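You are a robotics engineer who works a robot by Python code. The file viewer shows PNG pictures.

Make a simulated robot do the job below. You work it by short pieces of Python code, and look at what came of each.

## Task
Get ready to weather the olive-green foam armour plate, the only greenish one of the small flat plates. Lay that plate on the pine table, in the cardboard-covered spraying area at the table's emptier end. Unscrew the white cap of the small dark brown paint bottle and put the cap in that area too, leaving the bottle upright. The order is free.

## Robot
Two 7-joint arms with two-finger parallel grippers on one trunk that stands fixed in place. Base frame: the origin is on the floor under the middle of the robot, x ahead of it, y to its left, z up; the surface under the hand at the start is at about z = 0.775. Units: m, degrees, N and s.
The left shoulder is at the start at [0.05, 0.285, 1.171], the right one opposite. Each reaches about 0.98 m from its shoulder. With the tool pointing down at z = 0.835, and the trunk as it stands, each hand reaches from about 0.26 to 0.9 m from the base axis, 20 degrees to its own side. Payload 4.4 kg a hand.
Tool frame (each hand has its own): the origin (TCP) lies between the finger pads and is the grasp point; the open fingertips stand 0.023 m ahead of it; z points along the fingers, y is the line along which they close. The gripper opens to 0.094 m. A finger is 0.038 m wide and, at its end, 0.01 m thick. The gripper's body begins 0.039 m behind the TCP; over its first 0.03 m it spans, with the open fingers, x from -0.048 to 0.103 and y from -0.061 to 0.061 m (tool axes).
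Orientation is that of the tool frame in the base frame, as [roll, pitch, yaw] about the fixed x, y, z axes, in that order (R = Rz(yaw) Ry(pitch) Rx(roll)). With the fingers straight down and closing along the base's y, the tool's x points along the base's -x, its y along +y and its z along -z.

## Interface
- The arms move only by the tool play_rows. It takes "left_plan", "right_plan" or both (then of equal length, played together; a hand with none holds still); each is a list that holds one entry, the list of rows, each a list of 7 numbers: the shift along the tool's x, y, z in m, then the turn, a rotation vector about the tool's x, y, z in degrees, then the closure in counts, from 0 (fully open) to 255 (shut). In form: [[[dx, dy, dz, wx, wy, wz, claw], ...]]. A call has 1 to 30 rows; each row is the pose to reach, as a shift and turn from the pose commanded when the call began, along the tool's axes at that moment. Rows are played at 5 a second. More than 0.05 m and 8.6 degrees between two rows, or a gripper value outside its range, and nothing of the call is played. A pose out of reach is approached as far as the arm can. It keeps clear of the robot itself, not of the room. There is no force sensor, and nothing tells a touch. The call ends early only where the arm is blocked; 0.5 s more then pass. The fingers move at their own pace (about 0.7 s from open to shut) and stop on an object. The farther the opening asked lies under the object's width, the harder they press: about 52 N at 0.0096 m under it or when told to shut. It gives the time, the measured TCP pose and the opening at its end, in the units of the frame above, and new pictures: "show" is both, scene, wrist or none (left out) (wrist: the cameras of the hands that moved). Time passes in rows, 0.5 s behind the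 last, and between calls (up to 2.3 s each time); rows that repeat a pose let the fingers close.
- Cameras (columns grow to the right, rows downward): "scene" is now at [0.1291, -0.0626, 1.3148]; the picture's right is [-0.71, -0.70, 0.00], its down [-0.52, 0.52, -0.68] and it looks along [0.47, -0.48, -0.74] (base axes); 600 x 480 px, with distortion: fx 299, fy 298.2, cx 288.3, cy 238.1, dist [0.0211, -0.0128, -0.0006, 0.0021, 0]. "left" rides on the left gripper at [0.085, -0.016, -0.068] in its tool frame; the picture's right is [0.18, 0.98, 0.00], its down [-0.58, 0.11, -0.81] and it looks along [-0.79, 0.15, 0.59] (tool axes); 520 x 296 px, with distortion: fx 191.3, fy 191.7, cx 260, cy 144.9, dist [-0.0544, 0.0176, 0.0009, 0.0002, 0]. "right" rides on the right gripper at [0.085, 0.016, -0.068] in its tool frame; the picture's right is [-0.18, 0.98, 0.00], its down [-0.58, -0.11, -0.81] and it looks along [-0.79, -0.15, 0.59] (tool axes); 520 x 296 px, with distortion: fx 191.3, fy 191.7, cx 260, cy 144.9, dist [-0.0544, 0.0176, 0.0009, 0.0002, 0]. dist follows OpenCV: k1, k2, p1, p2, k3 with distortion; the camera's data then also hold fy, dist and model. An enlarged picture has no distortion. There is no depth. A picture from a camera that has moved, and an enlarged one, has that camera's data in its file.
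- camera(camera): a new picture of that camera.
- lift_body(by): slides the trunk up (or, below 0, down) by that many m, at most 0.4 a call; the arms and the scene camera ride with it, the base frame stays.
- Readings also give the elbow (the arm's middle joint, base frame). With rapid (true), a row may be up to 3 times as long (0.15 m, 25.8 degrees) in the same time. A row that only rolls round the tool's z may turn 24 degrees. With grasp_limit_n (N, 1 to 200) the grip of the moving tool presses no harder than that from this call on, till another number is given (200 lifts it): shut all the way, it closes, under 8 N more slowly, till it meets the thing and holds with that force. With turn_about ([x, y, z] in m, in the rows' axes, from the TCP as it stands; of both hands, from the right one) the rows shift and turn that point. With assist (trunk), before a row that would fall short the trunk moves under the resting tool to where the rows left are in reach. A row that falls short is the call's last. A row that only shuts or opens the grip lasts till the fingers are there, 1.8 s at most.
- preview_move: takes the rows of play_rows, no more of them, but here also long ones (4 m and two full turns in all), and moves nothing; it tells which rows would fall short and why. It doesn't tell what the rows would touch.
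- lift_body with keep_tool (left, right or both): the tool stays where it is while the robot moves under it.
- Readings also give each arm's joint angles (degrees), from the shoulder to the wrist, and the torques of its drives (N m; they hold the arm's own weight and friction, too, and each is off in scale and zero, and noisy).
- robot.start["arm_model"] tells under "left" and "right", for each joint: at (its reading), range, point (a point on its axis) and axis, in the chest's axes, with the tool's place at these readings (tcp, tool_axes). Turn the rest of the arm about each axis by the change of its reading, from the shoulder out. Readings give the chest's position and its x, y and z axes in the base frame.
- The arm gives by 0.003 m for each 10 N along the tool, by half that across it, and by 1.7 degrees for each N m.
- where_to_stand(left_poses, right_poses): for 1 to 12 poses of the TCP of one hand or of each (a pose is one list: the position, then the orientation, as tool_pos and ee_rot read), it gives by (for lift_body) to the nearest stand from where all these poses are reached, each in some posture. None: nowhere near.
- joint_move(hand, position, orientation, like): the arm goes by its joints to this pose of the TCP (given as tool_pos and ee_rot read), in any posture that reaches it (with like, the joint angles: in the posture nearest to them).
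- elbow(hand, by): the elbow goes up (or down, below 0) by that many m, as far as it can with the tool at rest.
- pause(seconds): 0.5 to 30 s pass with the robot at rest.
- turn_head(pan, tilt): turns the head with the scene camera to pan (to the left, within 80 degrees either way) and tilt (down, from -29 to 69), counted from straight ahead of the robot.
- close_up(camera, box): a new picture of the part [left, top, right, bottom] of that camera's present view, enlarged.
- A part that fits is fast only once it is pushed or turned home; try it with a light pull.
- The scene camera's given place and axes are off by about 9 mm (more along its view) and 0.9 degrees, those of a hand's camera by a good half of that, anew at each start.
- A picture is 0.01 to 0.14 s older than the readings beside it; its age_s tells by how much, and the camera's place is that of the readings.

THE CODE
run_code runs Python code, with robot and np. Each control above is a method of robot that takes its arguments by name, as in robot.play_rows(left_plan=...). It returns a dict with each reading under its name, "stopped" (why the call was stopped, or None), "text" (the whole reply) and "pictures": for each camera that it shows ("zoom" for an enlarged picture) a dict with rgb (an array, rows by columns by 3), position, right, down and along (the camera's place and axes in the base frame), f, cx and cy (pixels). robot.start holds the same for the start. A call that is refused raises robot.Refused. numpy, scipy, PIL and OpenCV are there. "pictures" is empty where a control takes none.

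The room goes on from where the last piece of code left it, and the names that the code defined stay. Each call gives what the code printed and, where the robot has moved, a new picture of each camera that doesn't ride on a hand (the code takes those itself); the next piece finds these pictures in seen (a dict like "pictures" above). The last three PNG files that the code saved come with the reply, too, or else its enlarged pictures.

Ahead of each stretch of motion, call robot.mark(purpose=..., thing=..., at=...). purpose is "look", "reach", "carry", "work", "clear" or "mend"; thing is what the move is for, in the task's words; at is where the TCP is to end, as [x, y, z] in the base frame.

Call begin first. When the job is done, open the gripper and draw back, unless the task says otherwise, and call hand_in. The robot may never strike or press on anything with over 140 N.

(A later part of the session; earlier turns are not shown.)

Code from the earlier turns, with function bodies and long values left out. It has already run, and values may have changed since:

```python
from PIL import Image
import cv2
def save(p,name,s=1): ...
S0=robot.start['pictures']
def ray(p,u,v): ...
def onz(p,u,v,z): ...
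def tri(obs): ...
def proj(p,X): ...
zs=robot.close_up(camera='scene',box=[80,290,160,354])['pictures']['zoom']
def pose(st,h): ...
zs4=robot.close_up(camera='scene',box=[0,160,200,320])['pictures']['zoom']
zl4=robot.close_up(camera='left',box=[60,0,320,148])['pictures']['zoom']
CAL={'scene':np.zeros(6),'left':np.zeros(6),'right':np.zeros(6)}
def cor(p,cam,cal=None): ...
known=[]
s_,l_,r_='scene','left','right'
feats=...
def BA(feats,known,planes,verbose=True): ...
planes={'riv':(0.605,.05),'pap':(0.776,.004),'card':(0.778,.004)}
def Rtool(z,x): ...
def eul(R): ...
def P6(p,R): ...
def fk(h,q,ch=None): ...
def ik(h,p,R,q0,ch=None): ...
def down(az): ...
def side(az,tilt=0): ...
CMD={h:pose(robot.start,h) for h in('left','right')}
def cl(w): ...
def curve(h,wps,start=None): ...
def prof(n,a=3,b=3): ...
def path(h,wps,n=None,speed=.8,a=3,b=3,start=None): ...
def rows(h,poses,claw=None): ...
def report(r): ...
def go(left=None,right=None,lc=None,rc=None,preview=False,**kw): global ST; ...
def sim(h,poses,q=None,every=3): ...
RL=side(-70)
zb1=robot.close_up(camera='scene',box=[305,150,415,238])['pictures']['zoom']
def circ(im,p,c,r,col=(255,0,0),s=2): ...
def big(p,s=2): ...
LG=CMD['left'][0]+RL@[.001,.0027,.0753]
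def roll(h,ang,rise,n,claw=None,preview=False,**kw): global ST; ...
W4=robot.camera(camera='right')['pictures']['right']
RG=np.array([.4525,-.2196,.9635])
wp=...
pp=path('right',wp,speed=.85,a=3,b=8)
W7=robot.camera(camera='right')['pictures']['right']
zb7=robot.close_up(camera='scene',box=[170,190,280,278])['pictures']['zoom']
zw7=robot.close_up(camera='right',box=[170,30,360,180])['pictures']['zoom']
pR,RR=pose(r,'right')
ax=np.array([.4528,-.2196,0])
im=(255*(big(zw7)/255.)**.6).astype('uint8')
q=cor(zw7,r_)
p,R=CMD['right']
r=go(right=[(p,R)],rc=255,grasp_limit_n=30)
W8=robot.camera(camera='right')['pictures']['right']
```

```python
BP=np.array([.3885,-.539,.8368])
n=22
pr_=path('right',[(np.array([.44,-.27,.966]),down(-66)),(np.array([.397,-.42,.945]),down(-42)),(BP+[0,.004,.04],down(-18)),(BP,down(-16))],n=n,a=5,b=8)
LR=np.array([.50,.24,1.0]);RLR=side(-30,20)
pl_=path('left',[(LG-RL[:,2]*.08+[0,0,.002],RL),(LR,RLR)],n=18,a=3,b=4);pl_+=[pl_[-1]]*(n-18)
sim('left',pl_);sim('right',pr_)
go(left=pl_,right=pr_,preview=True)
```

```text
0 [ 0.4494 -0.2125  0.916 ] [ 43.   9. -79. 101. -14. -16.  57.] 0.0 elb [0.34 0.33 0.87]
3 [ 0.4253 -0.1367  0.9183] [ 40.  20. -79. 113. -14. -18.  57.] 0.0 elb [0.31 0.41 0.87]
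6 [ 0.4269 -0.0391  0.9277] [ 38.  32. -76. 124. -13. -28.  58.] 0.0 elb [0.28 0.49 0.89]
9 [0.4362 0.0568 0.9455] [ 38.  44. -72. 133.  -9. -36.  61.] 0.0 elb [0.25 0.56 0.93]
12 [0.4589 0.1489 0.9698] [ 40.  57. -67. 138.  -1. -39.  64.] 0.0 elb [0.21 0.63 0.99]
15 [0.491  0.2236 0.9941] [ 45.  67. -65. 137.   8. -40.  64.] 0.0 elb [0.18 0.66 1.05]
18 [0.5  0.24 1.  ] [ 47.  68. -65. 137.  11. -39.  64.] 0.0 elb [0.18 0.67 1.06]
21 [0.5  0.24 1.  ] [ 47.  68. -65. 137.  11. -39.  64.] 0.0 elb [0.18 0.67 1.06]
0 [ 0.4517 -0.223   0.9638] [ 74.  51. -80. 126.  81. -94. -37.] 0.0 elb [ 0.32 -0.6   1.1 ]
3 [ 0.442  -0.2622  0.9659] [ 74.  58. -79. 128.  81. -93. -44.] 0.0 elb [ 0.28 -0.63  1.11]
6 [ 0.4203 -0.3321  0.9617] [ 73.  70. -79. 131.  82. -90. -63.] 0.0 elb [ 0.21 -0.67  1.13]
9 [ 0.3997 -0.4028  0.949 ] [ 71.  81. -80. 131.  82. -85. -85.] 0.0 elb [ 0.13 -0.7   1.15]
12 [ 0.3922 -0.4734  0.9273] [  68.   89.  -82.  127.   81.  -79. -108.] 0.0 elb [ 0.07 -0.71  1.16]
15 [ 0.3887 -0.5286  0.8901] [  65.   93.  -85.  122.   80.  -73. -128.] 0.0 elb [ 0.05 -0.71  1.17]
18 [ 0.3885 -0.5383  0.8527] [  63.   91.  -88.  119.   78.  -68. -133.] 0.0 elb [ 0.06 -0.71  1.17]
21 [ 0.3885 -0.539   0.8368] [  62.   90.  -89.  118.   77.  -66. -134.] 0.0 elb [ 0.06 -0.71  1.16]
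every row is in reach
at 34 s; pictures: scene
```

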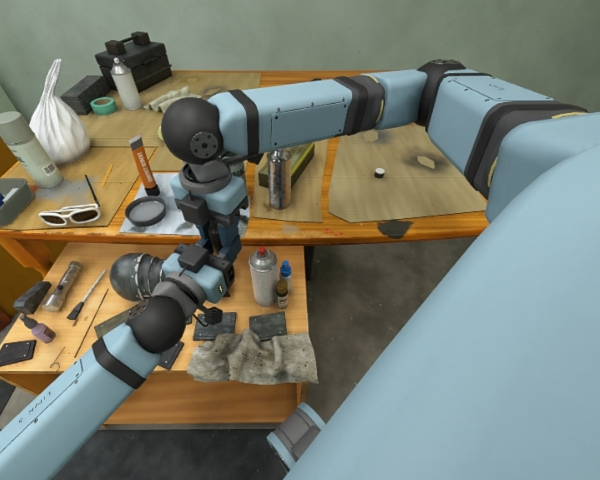

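```python
L0=cor(S0['left'],l_)
for u,v in[(395,162),(450,148),(510,130),(495,85),(510,10)]:print('left cam floor',onz(L0,u,v,0))
W7c=cor(W7,r_)
for P in[(.18,.67,1.06),(.25,.58,.95),(.2,.67,.5),(.2,.67,0),(.3,.5,0)]:print(P,proj(W7c,P)*2,proj(cor(W4,r_),P)*2,proj(L0,P)*2)
for u,v in[(90,170),(120,185),(345,52)]:print('right cam floor',onz(W7c,u,v,0))
```

```text
left cam floor [2.128  1.8882 0.    ]
left cam floor [1.7571 2.2878 0.    ]
left cam floor [1.3971 2.566  0.    ]
left cam floor [1.0163 1.8068 0.    ]
left cam floor [0.6326 1.3101 0.    ]
(0.18, 0.67, 1.06) [572.918  570.5713] [2161.439   780.7817] [-600164.2512  154751.2429]
(0.25, 0.58, 0.95) [549.3346 509.2567] [3763.3157 1784.0851] [ 2.4702e+08 -9.2801e+07]
(0.2, 0.67, 0.5) [552.5581 341.728 ] [-1.3886e+10 -1.2438e+10] [ 5445.1251 -3687.1182]
(0.2, 0.67, 0) [546.1879 222.3309] [-6115.9769 -9119.4027] [1193.6606 -594.2502]
(0.3, 0.5, 0) [528.4681 182.5755] [-1361.2683 -3113.956 ] [ 916.4609 -362.0186]
right cam floor [2.1347 1.9681 0.    ]
right cam floor [1.9552 2.3735 0.    ]
right cam floor [-0.0952  0.1481  0.    ]
at 34 s; pictures: none, as the robot has not moved
```

```python
LR=np.array([.54,.19,1.03]);RLR=side(-35,20)
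pl_=path('left',[(LG-RL[:,2]*.08+[0,0,.002],RL),(LR,RLR)],n=18,a=3,b=4);pl_+=[pl_[-1]]*(n-18)
robot.mark(purpose='clear',thing='dark brown paint bottle (left hand lets go)',at=[float(x) for x in LG])
r=go(left=[CMD['left']],lc=cl(.075))
if r['left_width']>.06 and r['right_width']>.027:
    robot.mark(purpose='carry',thing='open dark brown paint bottle, back to its spot on the pine table',at=[float(x) for x in BP])
    r=go(left=pl_,right=pr_,lc=0)
    W9=robot.camera(camera='right')['pictures']['right'];save(W9,'r.png',2)
    zb9=robot.close_up(camera='scene',box=[305,160,415,248])['pictures']['zoom'];save(zb9,'b.png',2)
    WL9=robot.camera(camera='left')['pictures']['left'];save(WL9,'l.png',2)
```

```text
stopped None t 35.1 chest z 1.1737
left [ 0.4537 -0.2204  0.916 ] [-18.5, 89.9, -88.7] w 0.0757 err mm [ 1.0602 -1.0415  0.    ] deg [-0.1 -0.  -0.2] 
   q [43.1, 8.3, -79.1, 99.9, -13.8, -15.6, 57.1] tq [15.03, -8.02, 8.07, 9.26, -0.01, 0.64, 0.06] elb [0.3385, 0.3267, 0.8702]
right [ 0.4522 -0.2207  0.9619] [179.8, 0.1, -70.0] w 0.0297 err mm [-0.3 -1.1 -1.6] deg [0.03 0.22 0.  ] 
   q [74.1, 50.8, -79.7, 125.6, 80.8, -94.1, -36.5] tq [20.43, 2.17, 10.11, 3.27, 0.03, 0.07, -0.17] elb [0.3218, -0.5958, 1.0986]
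stopped None t 39.8 chest z 1.1701
left [0.5393 0.1894 1.0301] [-179.5, 70.0, 145.4] w 0.0941 err mm [-0.7 -0.6  0.1] deg [-0.14  0.1  -0.07] 
   q [59.2, 60.1, -70.1, 131.3, 22.2, -40.3, 56.8] tq [12.54, 9.97, 9.41, 3.0, -0.45, 0.66, 0.03] elb [0.244, 0.6407, 1.0584]
right [ 0.3863 -0.5403  0.8362] [-180.0, 0.2, -16.1] w 0.0297 err mm [-2.2 -1.3 -0.6] deg [ 0.06  0.19 -0.1 ] 
   q [57.5, 90.9, -84.5, 117.9, 77.2, -66.2, -134.1] tq [9.89, 11.7, 9.54, 3.95, 0.0, -0.01, -0.1] elb [0.0634, -0.7056, 1.1652]
at 40 s; pictures: scene, r.png, b.png, l.png
```

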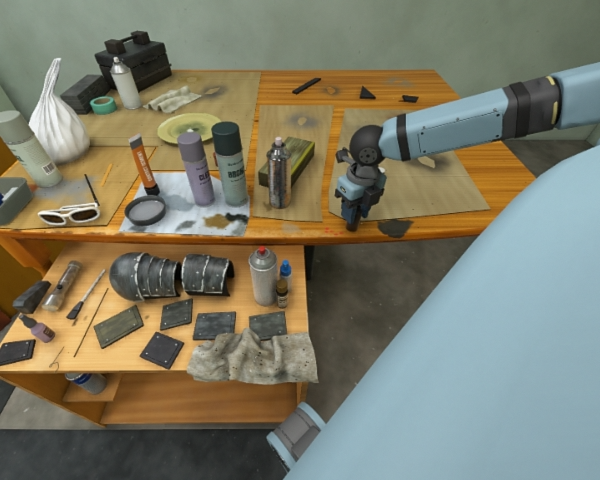

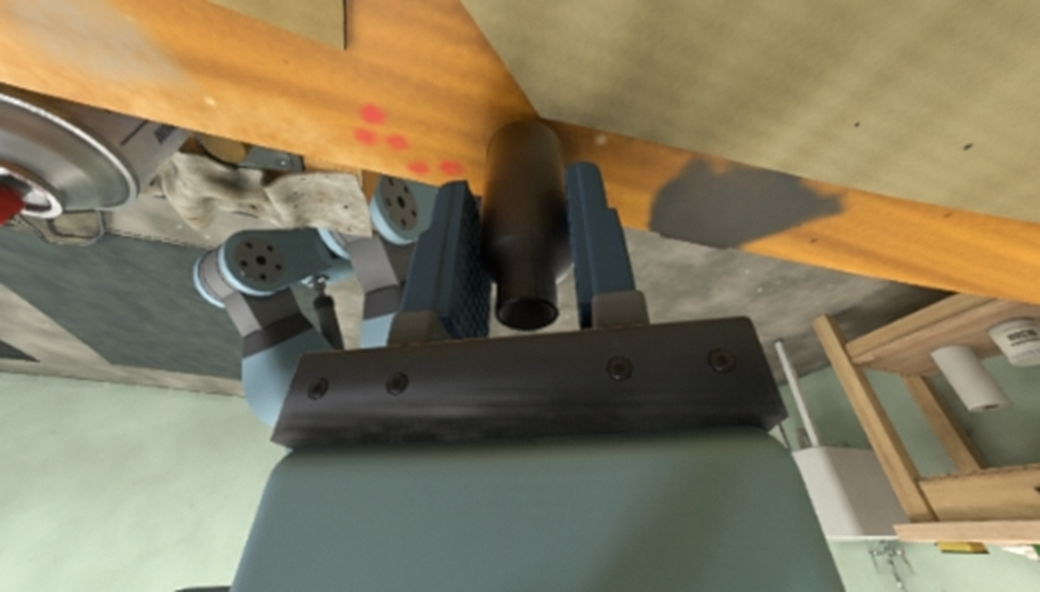

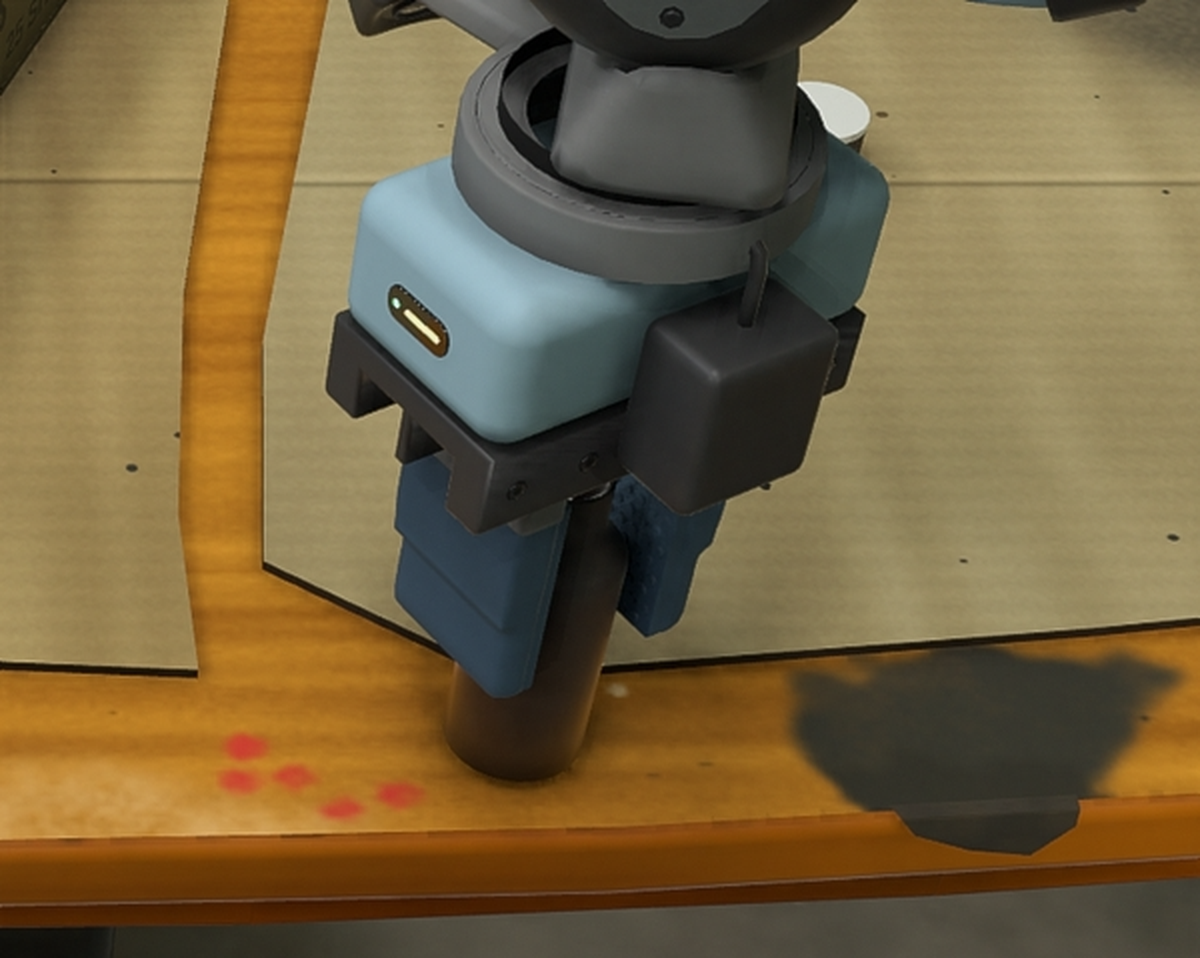

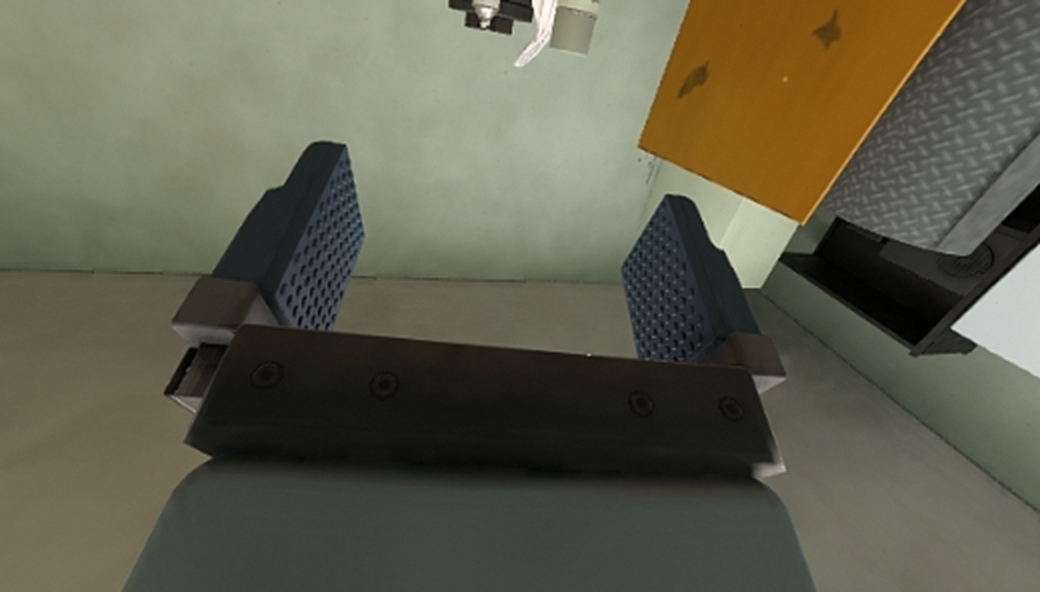

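```python
zw9=robot.close_up(camera='right',box=[215,35,315,95])['pictures']['zoom']
im=(255*(big(zw9)/255.)**.7).astype('uint8');Image.fromarray(im).save('a.png')
zs9=robot.close_up(camera='scene',box=[330,205,380,245])['pictures']['zoom']
im=(255*(big(zs9)/255.)**.7).astype('uint8');Image.fromarray(im).save('b.png')
```

```text
at 40 s; pictures: a.png, b.png
```

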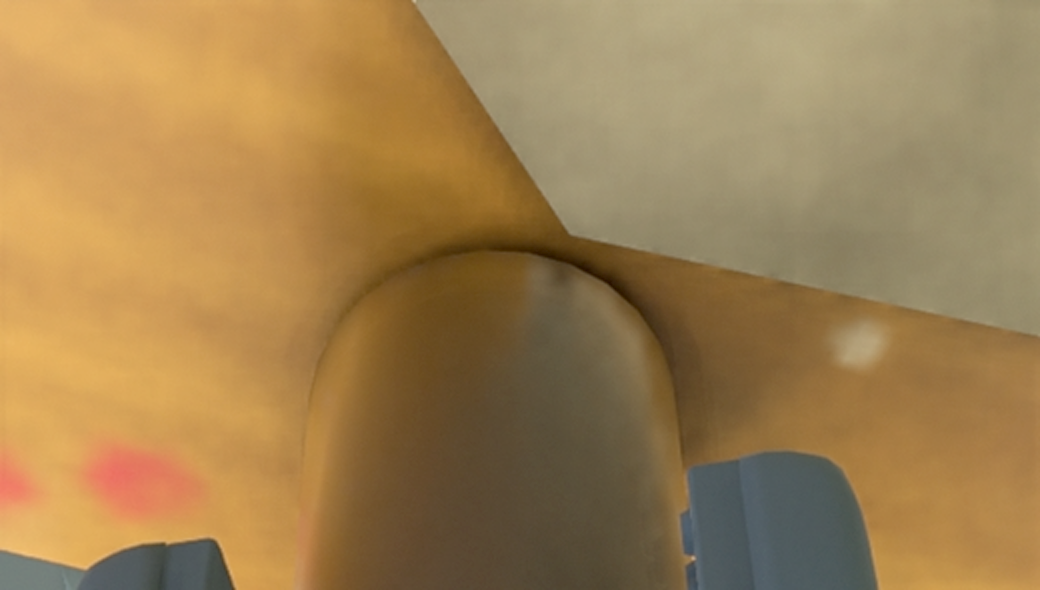

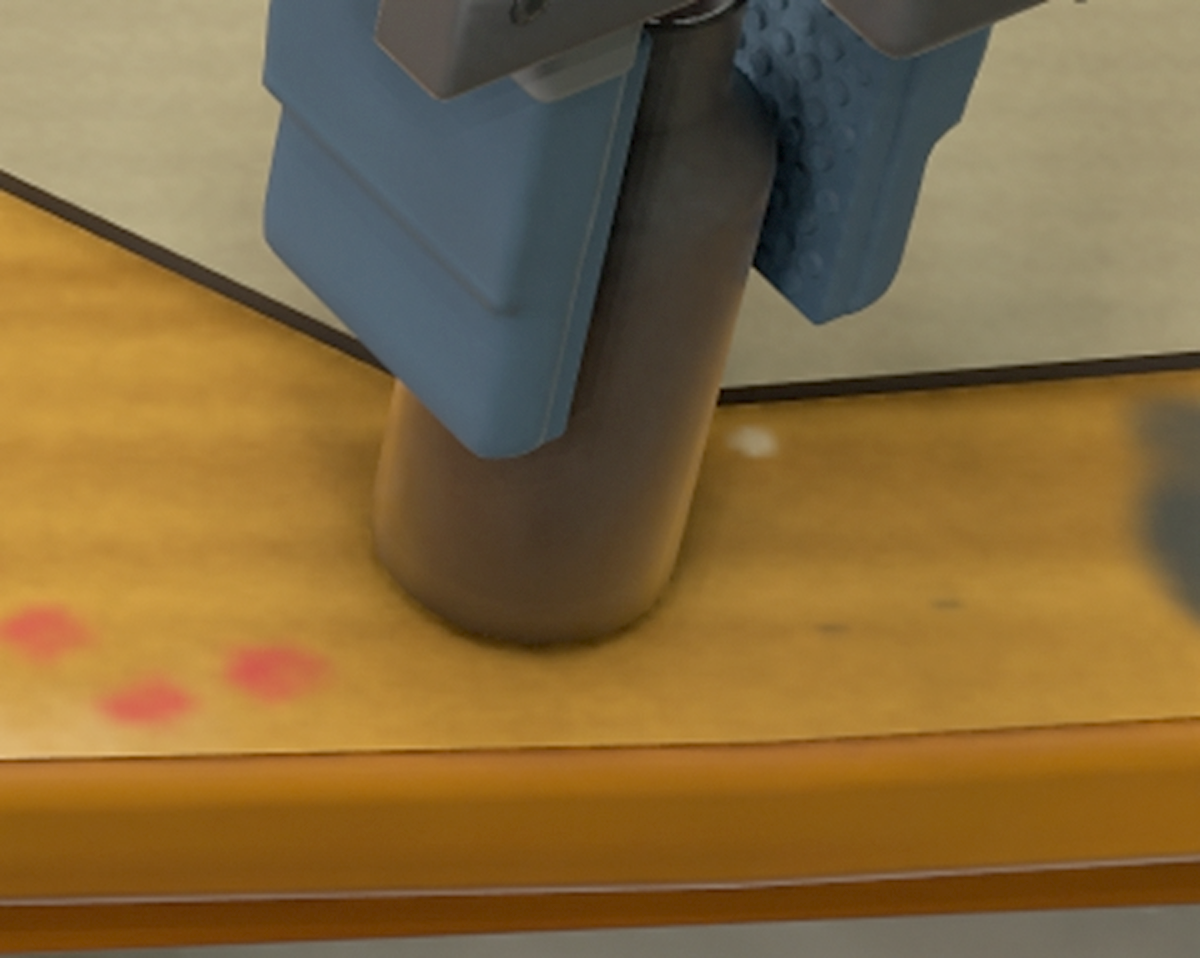

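```python
p,R=CMD['right']
robot.mark(purpose='clear',thing='open dark brown paint bottle',at=[float(x) for x in p+[0,0,.075]])
r=go(right=[(p,R),(p,R),(p,R),(p+[0,0,.008],R),(p+[0,0,.026],R),(p+[0,0,.052],R),(p+[0,0,.075],R)],rc=[cl(.038),cl(.052),cl(.066),cl(.075),cl(.082),cl(.088),0])
zb10=robot.close_up(camera='scene',box=[305,160,415,248])['pictures']['zoom'];save(zb10,'b.png',2)
feats['A'][0].append((zw7,r_,75/2,179/2));feats['B'][0].append((zw7,r_,61/2,84/2));feats['C'][0].append((zw7,r_,142/2,108/2));feats['D'][0].append((zw7,r_,149/2,196/2))
cal,pz,PX=BA(feats,known,planes,verbose=False);print(pz,[PX[k] for k in 'ABCD'])
PC=np.mean([PX[k] for k in 'ABCD'],0);dl=PX['A']-PX['B']+PX['D']-PX['C'];print(PC,np.degrees(np.arctan2(dl[1],dl[0])))
```

```text
stopped None t 42.9 chest z 1.1701
left [0.5393 0.1894 1.03  ] [-179.4, 70.0, 145.4] w 0.0941 err mm [-0.7 -0.6  0. ] deg [-0.17  0.12 -0.16] 
   q [59.2, 60.1, -70.1, 131.3, 22.2, -40.3, 56.8] tq [13.46, 10.43, 9.15, 2.8, -0.38, 0.67, -0.05] elb [0.244, 0.6407, 1.0584]
right [ 0.3867 -0.5394  0.9121] [-180.0, 0.1, -16.1] w 0.0938 err mm [-1.8 -0.4  0.3] deg [ 0.03  0.1  -0.1 ] 
   q [61.3, 94.9, -77.8, 122.1, 83.2, -74.9, -135.5] tq [7.38, 9.97, 9.49, 2.26, -0.12, 0.03, -0.13] elb [0.0373, -0.7069, 1.1811]
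{'riv': np.float64(0.602012747553254), 'pap': np.float64(0.7740084047145547), 'card': np.float64(0.7746975316493594), 'tab': np.float64(0.7729579936845513)} [array([0.7018, 0.0233, 0.6021]), array([ 0.6913, -0.0433,  0.6021]), array([ 0.6473, -0.0349,  0.602 ]), array([0.6561, 0.0292, 0.602 ])]
[ 0.6741 -0.0065  0.602 ] 81.57333760568683
at 43 s; pictures: scene, b.png
```

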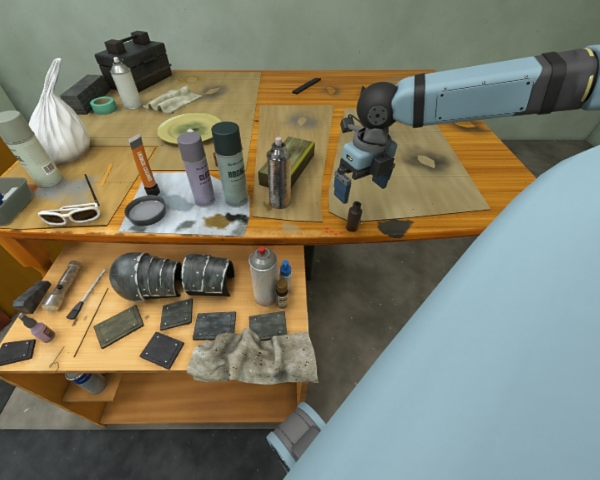

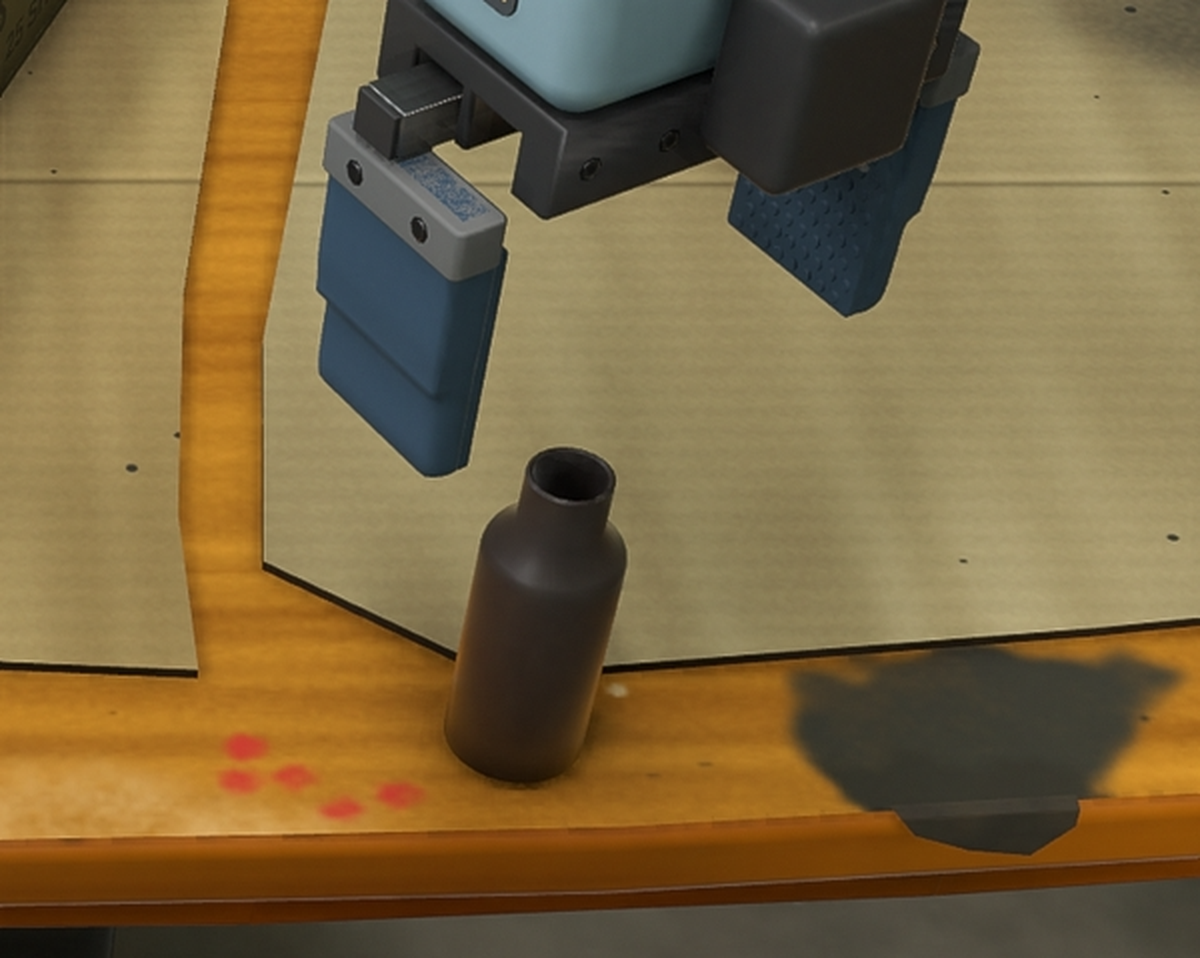

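```python
CAL.update({k:v.copy() for k,v in cal.items()})
AZ=-98.4
PG=np.array([PC[0],PC[1],.665])
wp=[(np.array([.395,-.44,.935]),down(-30)),(np.array([.52,-.15,.88]),down(-70)),(np.array([.655,-.018,.74]),down(-95)),(PG,down(AZ))]
pp=path('right',wp,speed=.88,a=3,b=5);print(len(pp))
sim('right',pp)
go(right=pp+[(PG-[0,0,.025],down(AZ)),(PG-[0,0,.055],down(AZ))],preview=True)
```

```text
21
0 [ 0.3886 -0.5295  0.9149] [  62.   94.  -78.  123.   83.  -76. -133.] 0.0 elb [ 0.04 -0.71  1.18]
3 [ 0.3967 -0.4268  0.9349] [  64.   84.  -75.  130.   81.  -83. -102.] 0.0 elb [ 0.11 -0.7   1.15]
6 [ 0.4336 -0.3047  0.9222] [ 65.  64. -76. 128.  76. -90. -69.] 0.0 elb [ 0.24 -0.65  1.09]
9 [ 0.4919 -0.1935  0.8954] [ 65.  44. -78. 117.  72. -93. -47.] 0.0 elb [ 0.34 -0.56  1.04]
12 [ 0.5634 -0.098   0.8493] [ 64.  27. -79.  98.  67. -92. -34.] 0.0 elb [ 0.39 -0.46  1.01]
15 [ 0.6382 -0.0303  0.7706] [ 62.  13. -80.  73.  63. -85. -31.] 0.0 elb [ 0.42 -0.36  0.98]
18 [ 0.6706 -0.0079  0.6852] [ 58.   4. -81.  53.  61. -76. -32.] 0.0 elb [ 0.41 -0.29  0.95]
20 [ 0.6741 -0.0065  0.665 ] [ 58.   2. -81.  48.  60. -74. -33.] 0.0 elb [ 0.41 -0.28  0.95]
every row is in reach
at 43 s; pictures: scene
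```

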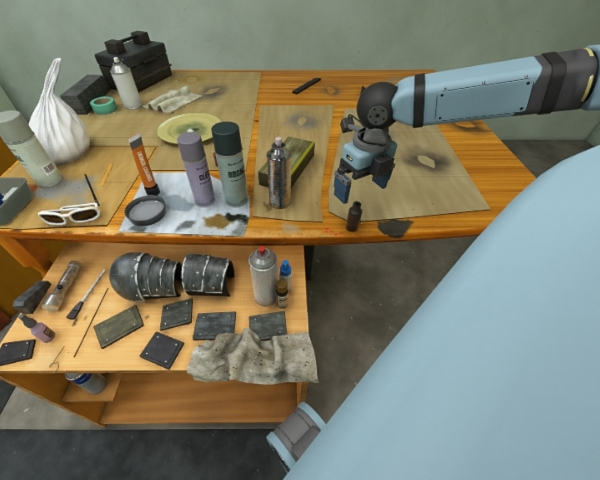

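```python
robot.mark(purpose='reach',thing='olive-green foam armour plate',at=[float(PC[0]),float(PC[1]),.615])
r=go(right=pp,rc=0)
W10=robot.camera(camera='right')['pictures']['right'];save(W10,'r.png',2)
zw10=robot.close_up(camera='right',box=[160,20,380,145])['pictures']['zoom'];save(zw10,'a.png',2)
zs10=robot.close_up(camera='scene',box=[70,270,180,358])['pictures']['zoom'];save(zs10,'b.png',2)
```

```text
stopped None t 47.4 chest z 1.17
left [0.5397 0.1895 1.0302] [-179.4, 70.0, 145.4] w 0.0941 err mm [-0.3 -0.5  0.2] deg [-0.17  0.12 -0.16] 
   q [59.2, 60.1, -70.1, 131.3, 22.2, -40.3, 56.7] tq [12.48, 11.13, 9.36, 2.86, -0.47, 0.7, 0.0] elb [0.244, 0.6407, 1.0584]
right [ 0.6756 -0.0074  0.665 ] [179.6, 0.0, -98.2] w 0.0938 err mm [ 1.4677 -0.9434  0.    ] deg [0.06 0.4  0.2 ] 
   q [58.8, 2.0, -84.2, 47.9, 63.6, -73.0, -33.3] tq [29.5, -3.83, 6.37, 6.21, -0.04, 0.13, -0.14] elb [0.4091, -0.2792, 0.9547]
at 47 s; pictures: scene, r.png, a.png, b.png
```

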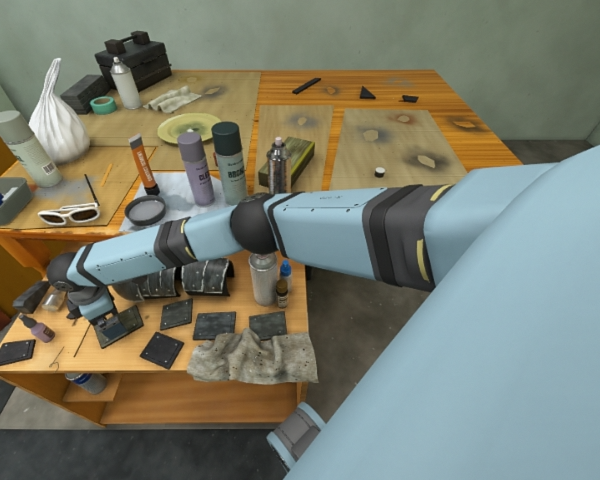

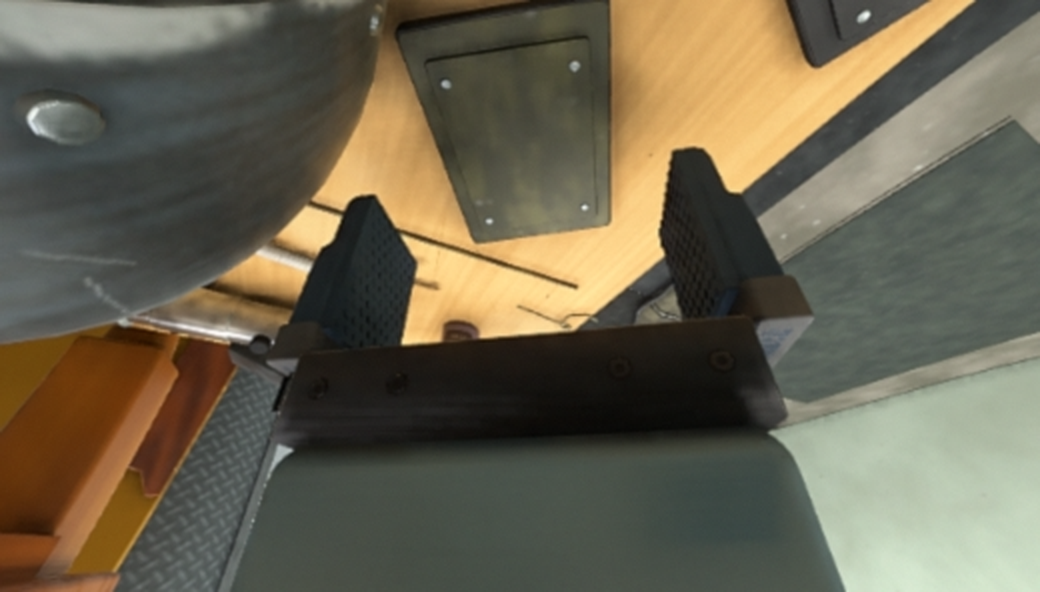

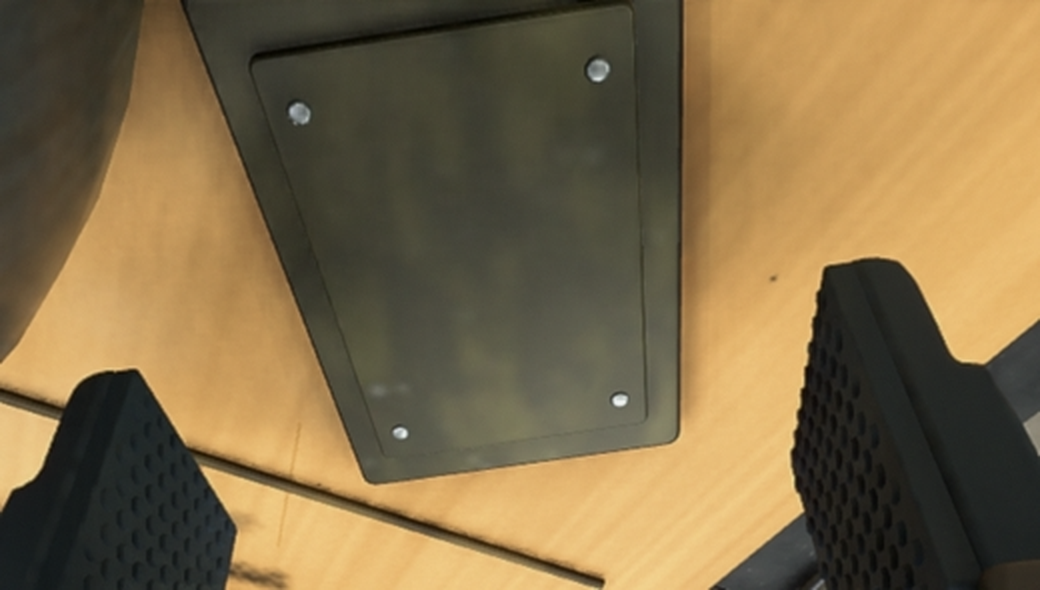

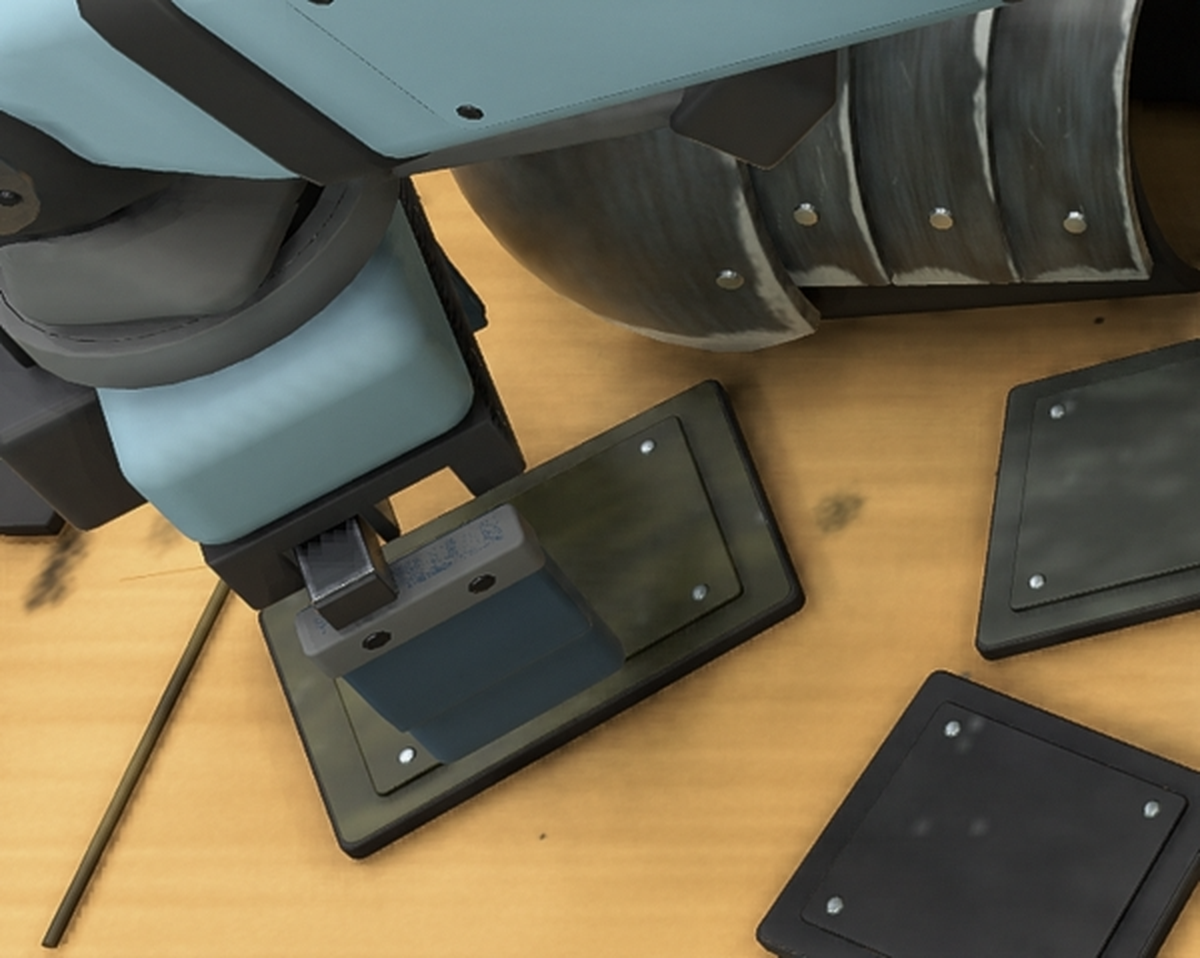

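```python
p1,R1=pose(r,'right')
feats['A'][0].append((zw10,r_,200,216.5));feats['B'][0].append((zw10,r_,149.7,56.3));feats['C'][0].append((zw10,r_,299,34.7));feats['D'][0].append((zw10,r_,310,200))
feats['B'][0].append((zs10,s_,323.5,223));feats['C'][0].append((zs10,s_,350,296));feats['D'][0].append((zs10,s_,203,378))
feats['speck']=([(zw10,r_,386.5,139.3),(zs10,s_,271.3,418),(zs,s_,298.5,425)],'shelf')
feats['st2'][0].extend([(zw10,r_,302,291),(zs10,s_,25,472)])
feats['r2']=([(W10,r_,32.5,59),(zs4,s_,396,347.5),(zl4,l_,368,50.5)],None)
feats['r1']=([(W10,r_,188.5,9),(zs4,s_,410.5,406),(zs10,s_,364.5,139.5)],None)
feats['r3']=([(zs4,s_,404.5,297),(zl4,l_,341,76.5)],None)
planes['shelf']=(.592,.05)
for (sx,y,u,v) in [(1,-.047,135,370),(1,.047,825,267),(-1,-.047,237,528)]: known.append((zw10,r_,u/2,v/2,p1+R1@[sx*.019,y,.023],.0015))
cal,pz,PX=BA(feats,known,planes)
for n in('r1','r2','r3','speck','st2'):print(n,tri([(cor(p,c,cal),u,v) for p,c,u,v in feats[n][0]]))
print('cam',W10['position'])
```

```text
cost 34.776797640402314 216 max 3.7107263842636575
scene [-0.0084  0.009   0.006 ] [ 0.0365  0.2761 -0.3178]
left [ 0.0016 -0.0002 -0.0022] [0.1463 0.0538 0.1745]
right [-0.0003  0.0024 -0.012 ] [-0.6791  0.1874 -0.5348]
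{'riv': np.float64(0.6070635997929706), 'pap': np.float64(0.7759713425402923), 'card': np.float64(0.7765333506242842), 'tab': np.float64(0.7739376768556363), 'shelf': np.float64(0.5982143184821547)} [0.0016 0.0014 0.0012 0.0013 0.0016]
A [0.7003 0.0217 0.6072] [0.0008 0.0011 0.0016]
B [ 0.6898 -0.0445  0.607 ] [0.0007 0.0008 0.0016]
C [ 0.6457 -0.036   0.607 ] [0.0005 0.0008 0.0016]
D [0.6544 0.0277 0.6071] [0.0006 0.001  0.0015]
pc [ 0.5525 -0.3312  0.776 ] [0.001  0.0007 0.0013]
cc [ 0.5894 -0.3921  0.7765] [0.0012 0.0005 0.0012]
blue [ 0.6108 -0.9567  0.7765] [0.0014 0.0021 0.0013]
red [ 0.5954 -1.147   0.7765] [0.0015 0.0025 0.0013]
fl [ 0.806  -1.0569  0.7766] [0.0023 0.0028 0.0013]
pl [ 0.7779 -0.128   0.7759] [0.0017 0.001  0.0015]
cl [ 0.819  -0.1168  0.7766] [0.0018 0.001  0.0013]
bt [ 1.0607 -0.1601  0.7833] [0.0187 0.0025 0.011 ]
st [ 0.8042 -0.0348  0.5994] [0.0031 0.0012 0.0042]
st2 [0.6721 0.0996 0.5998] [0.0008 0.0013 0.0017]
wb [ 0.8704 -0.055   0.6018] [0.0045 0.0012 0.0051]
tb [0.8661 0.0507 0.6333] [0.0042 0.0016 0.0045]
cap [ 0.3889 -0.5393  0.8594] [0.0012 0.0012 0.002 ]
dot [ 0.3778 -0.5711  0.7739] [0.0006 0.0009 0.0014]
mc [ 0.4623 -0.5443  0.7765] [0.0009 0.0008 0.0012]
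sc [ 0.4495 -0.5046  0.7766] [0.0008 0.0006 0.0012]
rd1 [ 0.3928 -0.5083  0.774 ] [0.0006 0.0006 0.0013]
rd2 [ 0.4273 -0.4955  0.7739] [0.0008 0.0006 0.0013]
speck [0.6218 0.0154 0.5982] [0.0005 0.0009 0.0015]
r2 [ 0.6949 -0.0937  0.7072] [0.0013 0.0006 0.0012]
r1 [ 0.6838 -0.0784  0.6482] [0.0011 0.0007 0.0022]
r3 [ 0.7199 -0.1205  0.7259] [0.0021 0.0008 0.0028]
r1 (array([ 0.6838, -0.0782,  0.6486]), [0.0003, 0.0003, 0.0001])
r2 (array([ 0.6948, -0.0934,  0.7071]), [0.0003, 0.0001, 0.0003])
r3 (array([ 0.7199, -0.1205,  0.726 ]), [0.0, 0.0])
speck (array([0.6218, 0.0154, 0.5983]), [0.0001, 0.0, 0.0001])
st2 (array([0.6724, 0.0997, 0.5999]), [0.0002, 0.0009, 0.0008, 0.0001])
cam [ 0.647  -0.0902  0.7343]
at 47 s; pictures: none, as the robot has not moved
```

```python
CAL.update({k:v.copy() for k,v in cal.items()})
l1=tri([(cor(zs4,s_),432,388),(cor(zl4,l_),367.5,15)]);print(l1)
a,b,c=PX['r1'],PX['r2'],PX['r3']
nrm=np.cross(b-a,c-a);nrm/=np.linalg.norm(nrm)
cen=np.linalg.solve(np.array([2*(b-a),2*(c-a),nrm]),[b@b-a@a,c@c-a@a,nrm@a]);rad=np.linalg.norm(a-cen);print(cen,rad,nrm)
u=np.array([nrm[0],nrm[1],0]);u/=np.linalg.norm(u);u*=-np.sign(u[0]);nn=np.array([-u[1],u[0],0])
def dome_pts():
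    P=[]
    for t in np.linspace(0,.13,8):
        for an in np.radians(np.arange(-30,211,10)):P.append(cen+u*t+rad*(np.cos(an)*nn+np.sin(an)*np.array([0,0,1])))
    for ph in np.radians(np.arange(15,91,15)):
        for an in np.radians(np.arange(-30,211,10)):P.append(cen-u*rad*np.sin(ph)+rad*np.cos(ph)*(np.cos(an)*nn+np.sin(an)*np.array([0,0,1])))
    return np.array(P)
# camera box in tool axes
cr,cd,ca=np.array([-.18,.98,0]),np.array([-.58,-.11,-.81]),np.array([-.79,-.15,.59]);c0=np.array([.085,.016,-.068])
box=np.array([c0+i*cr+j*cd+k*ca for i in(-.016,0,.016) for j in(-.016,0,.016) for k in(0,-.015,-.03)])
for p,cn,nme in((zs4,s_,'a.png'),(zl4,l_,'b.png')):
    im=big(p);q=cor(p,cn)
    for X in dome_pts():
        v=proj(q,X)*2;cv2.circle(im,(int(v[0]),int(v[1])),1,(255,0,0),-1)
    Image.fromarray(im).save(nme)
im=big(zb1);q=cor(zb1,s_)
for X in box:
    v=proj(q,np.array([.3861,-.5405,.9142])+down(149.8)@X)*2;cv2.circle(im,(int(v[0]),int(v[1])),2,(255,0,0),-1)
Image.fromarray(im).save('c.png')
```

```text
(array([ 0.6745, -0.0982,  0.6642]), [0.0, 0.0])
[ 0.7298 -0.1259  0.6598] 0.06707507756495526 [0.7117 0.7008 0.0482]
at 47 s; pictures: a.png, b.png, c.png
```

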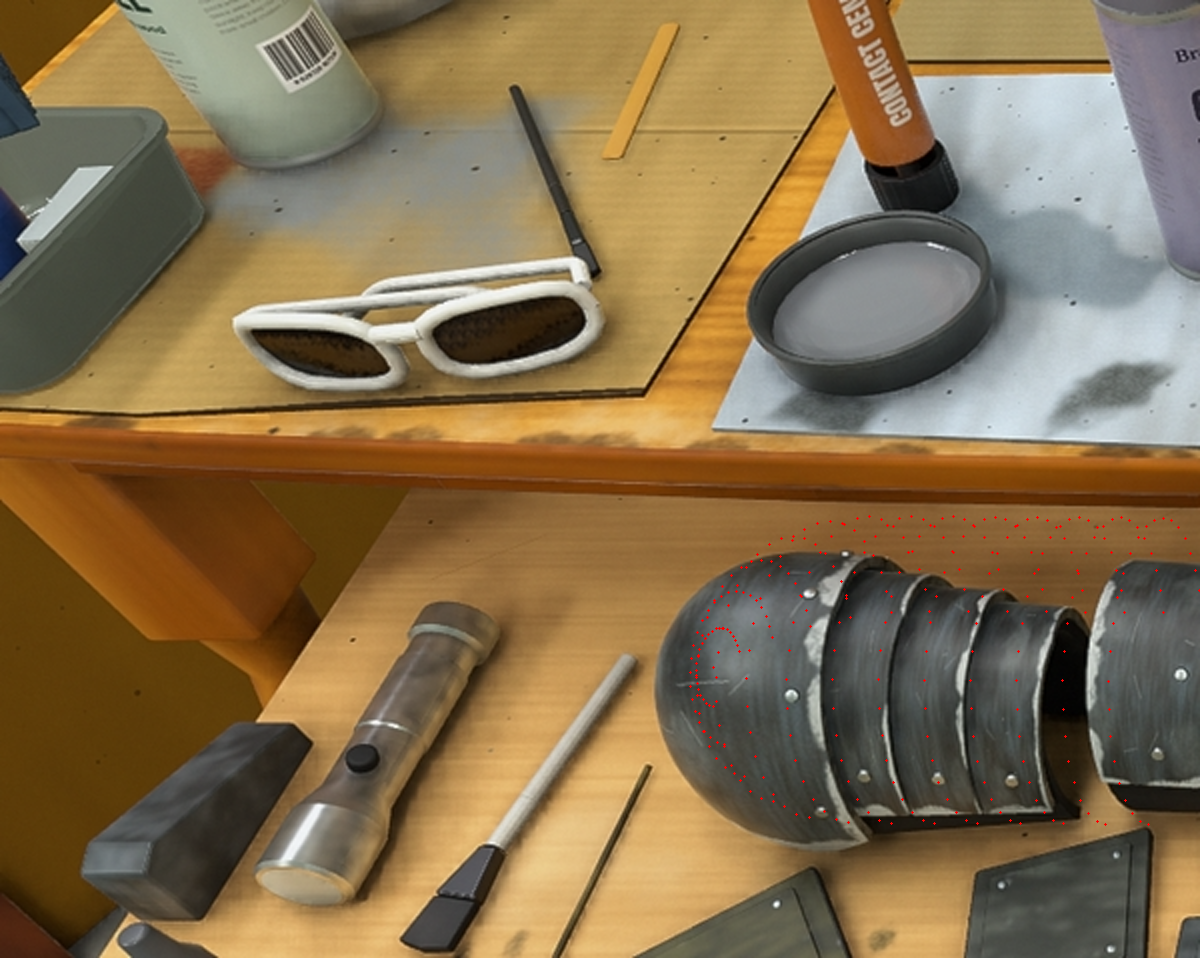

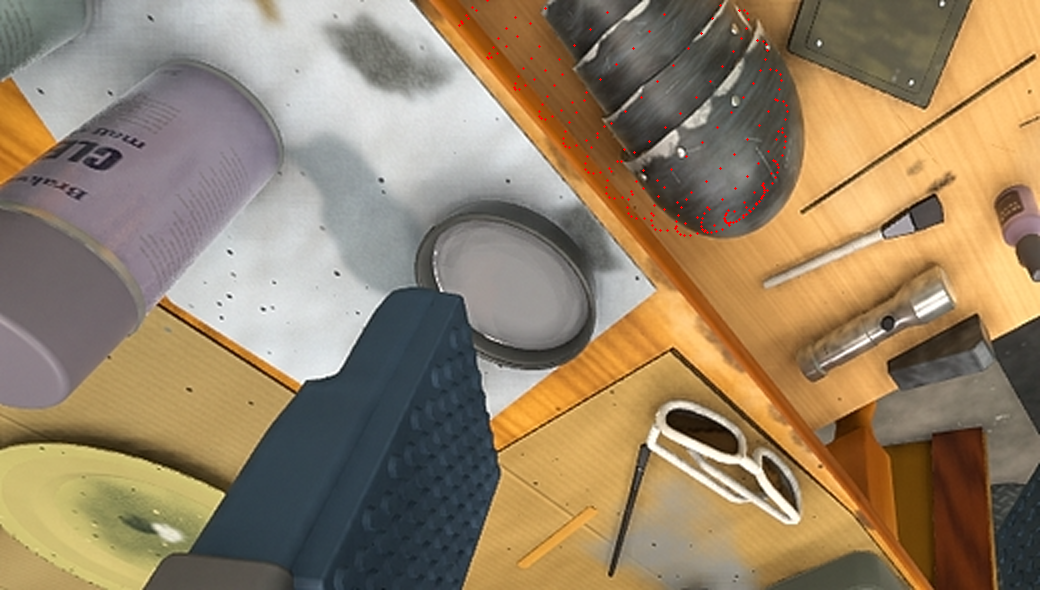

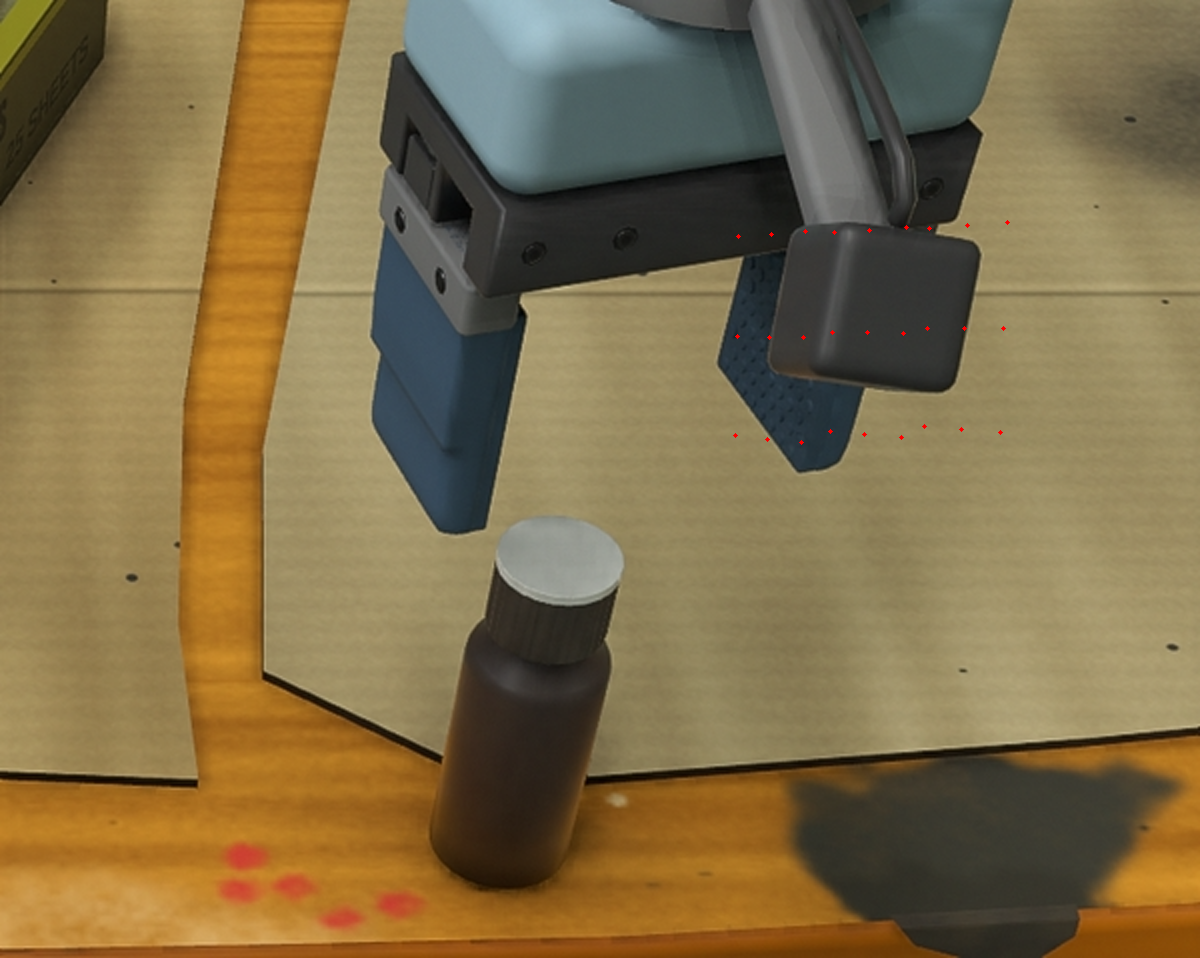

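```python
PC=np.mean([PX[k] for k in 'ABCD'],0);dl=PX['A']-PX['B']+PX['D']-PX['C'];dl[2]=0;dl/=np.linalg.norm(dl);print(PC,np.degrees(np.arctan2(dl[1],dl[0])))
zc_=cor(W10,r_);zz_=cor(zw10,r_)
cs=[onz(zz_,182,243,.6045),onz(zz_,340,221,.6045),onz(zc_,198,14,.6045)];print('corners',cs)
ds=np.array([dl[1],-dl[0],0])
for c in cs:print((c-PC)@dl,(c-PC)@ds)
for uv in[(683,10),(682,200),(680,400),(185,10),(280,260),(350,440)]: c=onz(zz_,uv[0]/2,uv[1]/2,.6045);print(uv,round((c-PC)@dl,4),round((c-PC)@ds,4))
def dd(X):
    d=X-cen;t=d@u
    rr=np.hypot(d@nn,max(d[2],0))
    return rr-rad if t>0 else np.hypot(rr,t/1.3)-rad
body=np.array([[x,y,z] for x in(-.028,.028) for y in(-.065,-.03,0,.03,.065) for z in(-.039,-.07,-.1)])
fing=np.array([[x,y,z] for x in(-.019,.019) for y in(-.062,.062) for z in(.023,0,-.03)])
AZ=np.degrees(np.arctan2(-dl[1],-dl[0]))
sa,sb=PX['st'],PX['st2'];sn=np.array([-(sb-sa)[1],(sb-sa)[0],0]);sn/=np.linalg.norm(sn)
for sh in(0,.01,.015,.02,.025):
    T=np.r_[(PC+dl*sh)[:2],.6225];R=down(AZ)
    print(sh,[round(min(dd(T+R@X) for X in Q),4) for Q in(box,body,fing)],'stick',min((T+R@[x,y,.023]-sa)@sn for x in(-.019,.019) for y in(-.053,.053)))
print('now',[round(min(dd(p1+R1@X) for X in Q),4) for Q in(box,body,fing)])
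```

```text
[ 0.6725 -0.0078  0.6071] 81.55855943933759
corners [array([0.7162, 0.0376, 0.6045]), array([0.6443, 0.0468, 0.6045]), array([ 0.6977, -0.0649,  0.6045])]
0.05126898246405224 0.03657349924642485
0.04980403591939483 -0.03588430892811503
-0.05286116572502019 0.03324679130120572
(683, 10) -0.0365 -0.0349
(682, 200) -0.0076 -0.0353
(680, 400) 0.0374 -0.0357
(185, 10) -0.0489 0.0345
(280, 260) -0.0087 0.0351
(350, 440) 0.0364 0.0355
0 [np.float64(-0.0001), np.float64(0.0046), np.float64(0.0133)] stick 0.027847511057573916
0.01 [np.float64(0.0051), np.float64(0.0132), np.float64(0.0218)] stick 0.01986805076871586
0.015 [np.float64(0.0077), np.float64(0.0175), np.float64(0.0261)] stick 0.01587832062428686
0.02 [np.float64(0.0104), np.float64(0.0217), np.float64(0.0304)] stick 0.011888590479857866
0.025 [np.float64(0.0131), np.float64(0.026), np.float64(0.0346)] stick 0.007898860335428796
now [np.float64(0.0216), np.float64(0.0168), np.float64(0.0133)]
at 47 s; pictures: none, as the robot has not moved
```

```python
T=np.r_[(PC+dl*.02)[:2]+[-.0008,.0003],.6217];RP=down(AZ)
robot.mark(purpose='reach',thing='olive-green foam armour plate',at=[float(x) for x in T])
pp=path('right',[(T+[0,-.002,.026],RP),(T,RP)],n=6,a=2,b=4)
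r=go(right=pp,rc=cl(.086))
W11=robot.camera(camera='right')['pictures']['right'];save(W11,'r.png',2)
zw11=robot.close_up(camera='right',box=[160,30,380,155])['pictures']['zoom'];save(zw11,'a.png',2)
zs11=robot.close_up(camera='scene',box=[70,280,170,360])['pictures']['zoom'];save(zs11,'b.png',2)
```

```text
stopped None t 49.0 chest z 1.17
left [0.5397 0.1895 1.0302] [-179.5, 70.0, 145.4] w 0.0941 err mm [-0.3 -0.5  0.2] deg [-0.14  0.1  -0.07] 
   q [59.2, 60.1, -70.1, 131.3, 22.2, -40.3, 56.7] tq [12.9, 10.58, 8.94, 2.95, -0.44, 0.72, 0.0] elb [0.244, 0.6407, 1.0584]
right [0.6751 0.0097 0.6208] [179.9, -0.3, -98.3] w 0.086 err mm [ 0.4337 -2.6042 -0.9   ] deg [-0.28  0.14  0.14] 
   q [56.3, -4.5, -84.1, 35.8, 62.5, -68.4, -37.7] tq [29.0, -5.14, 4.87, 5.8, -0.01, -0.08, -0.12] elb [0.4005, -0.2317, 0.9412]
at 49 s; pictures: scene, r.png, a.png, b.png
```

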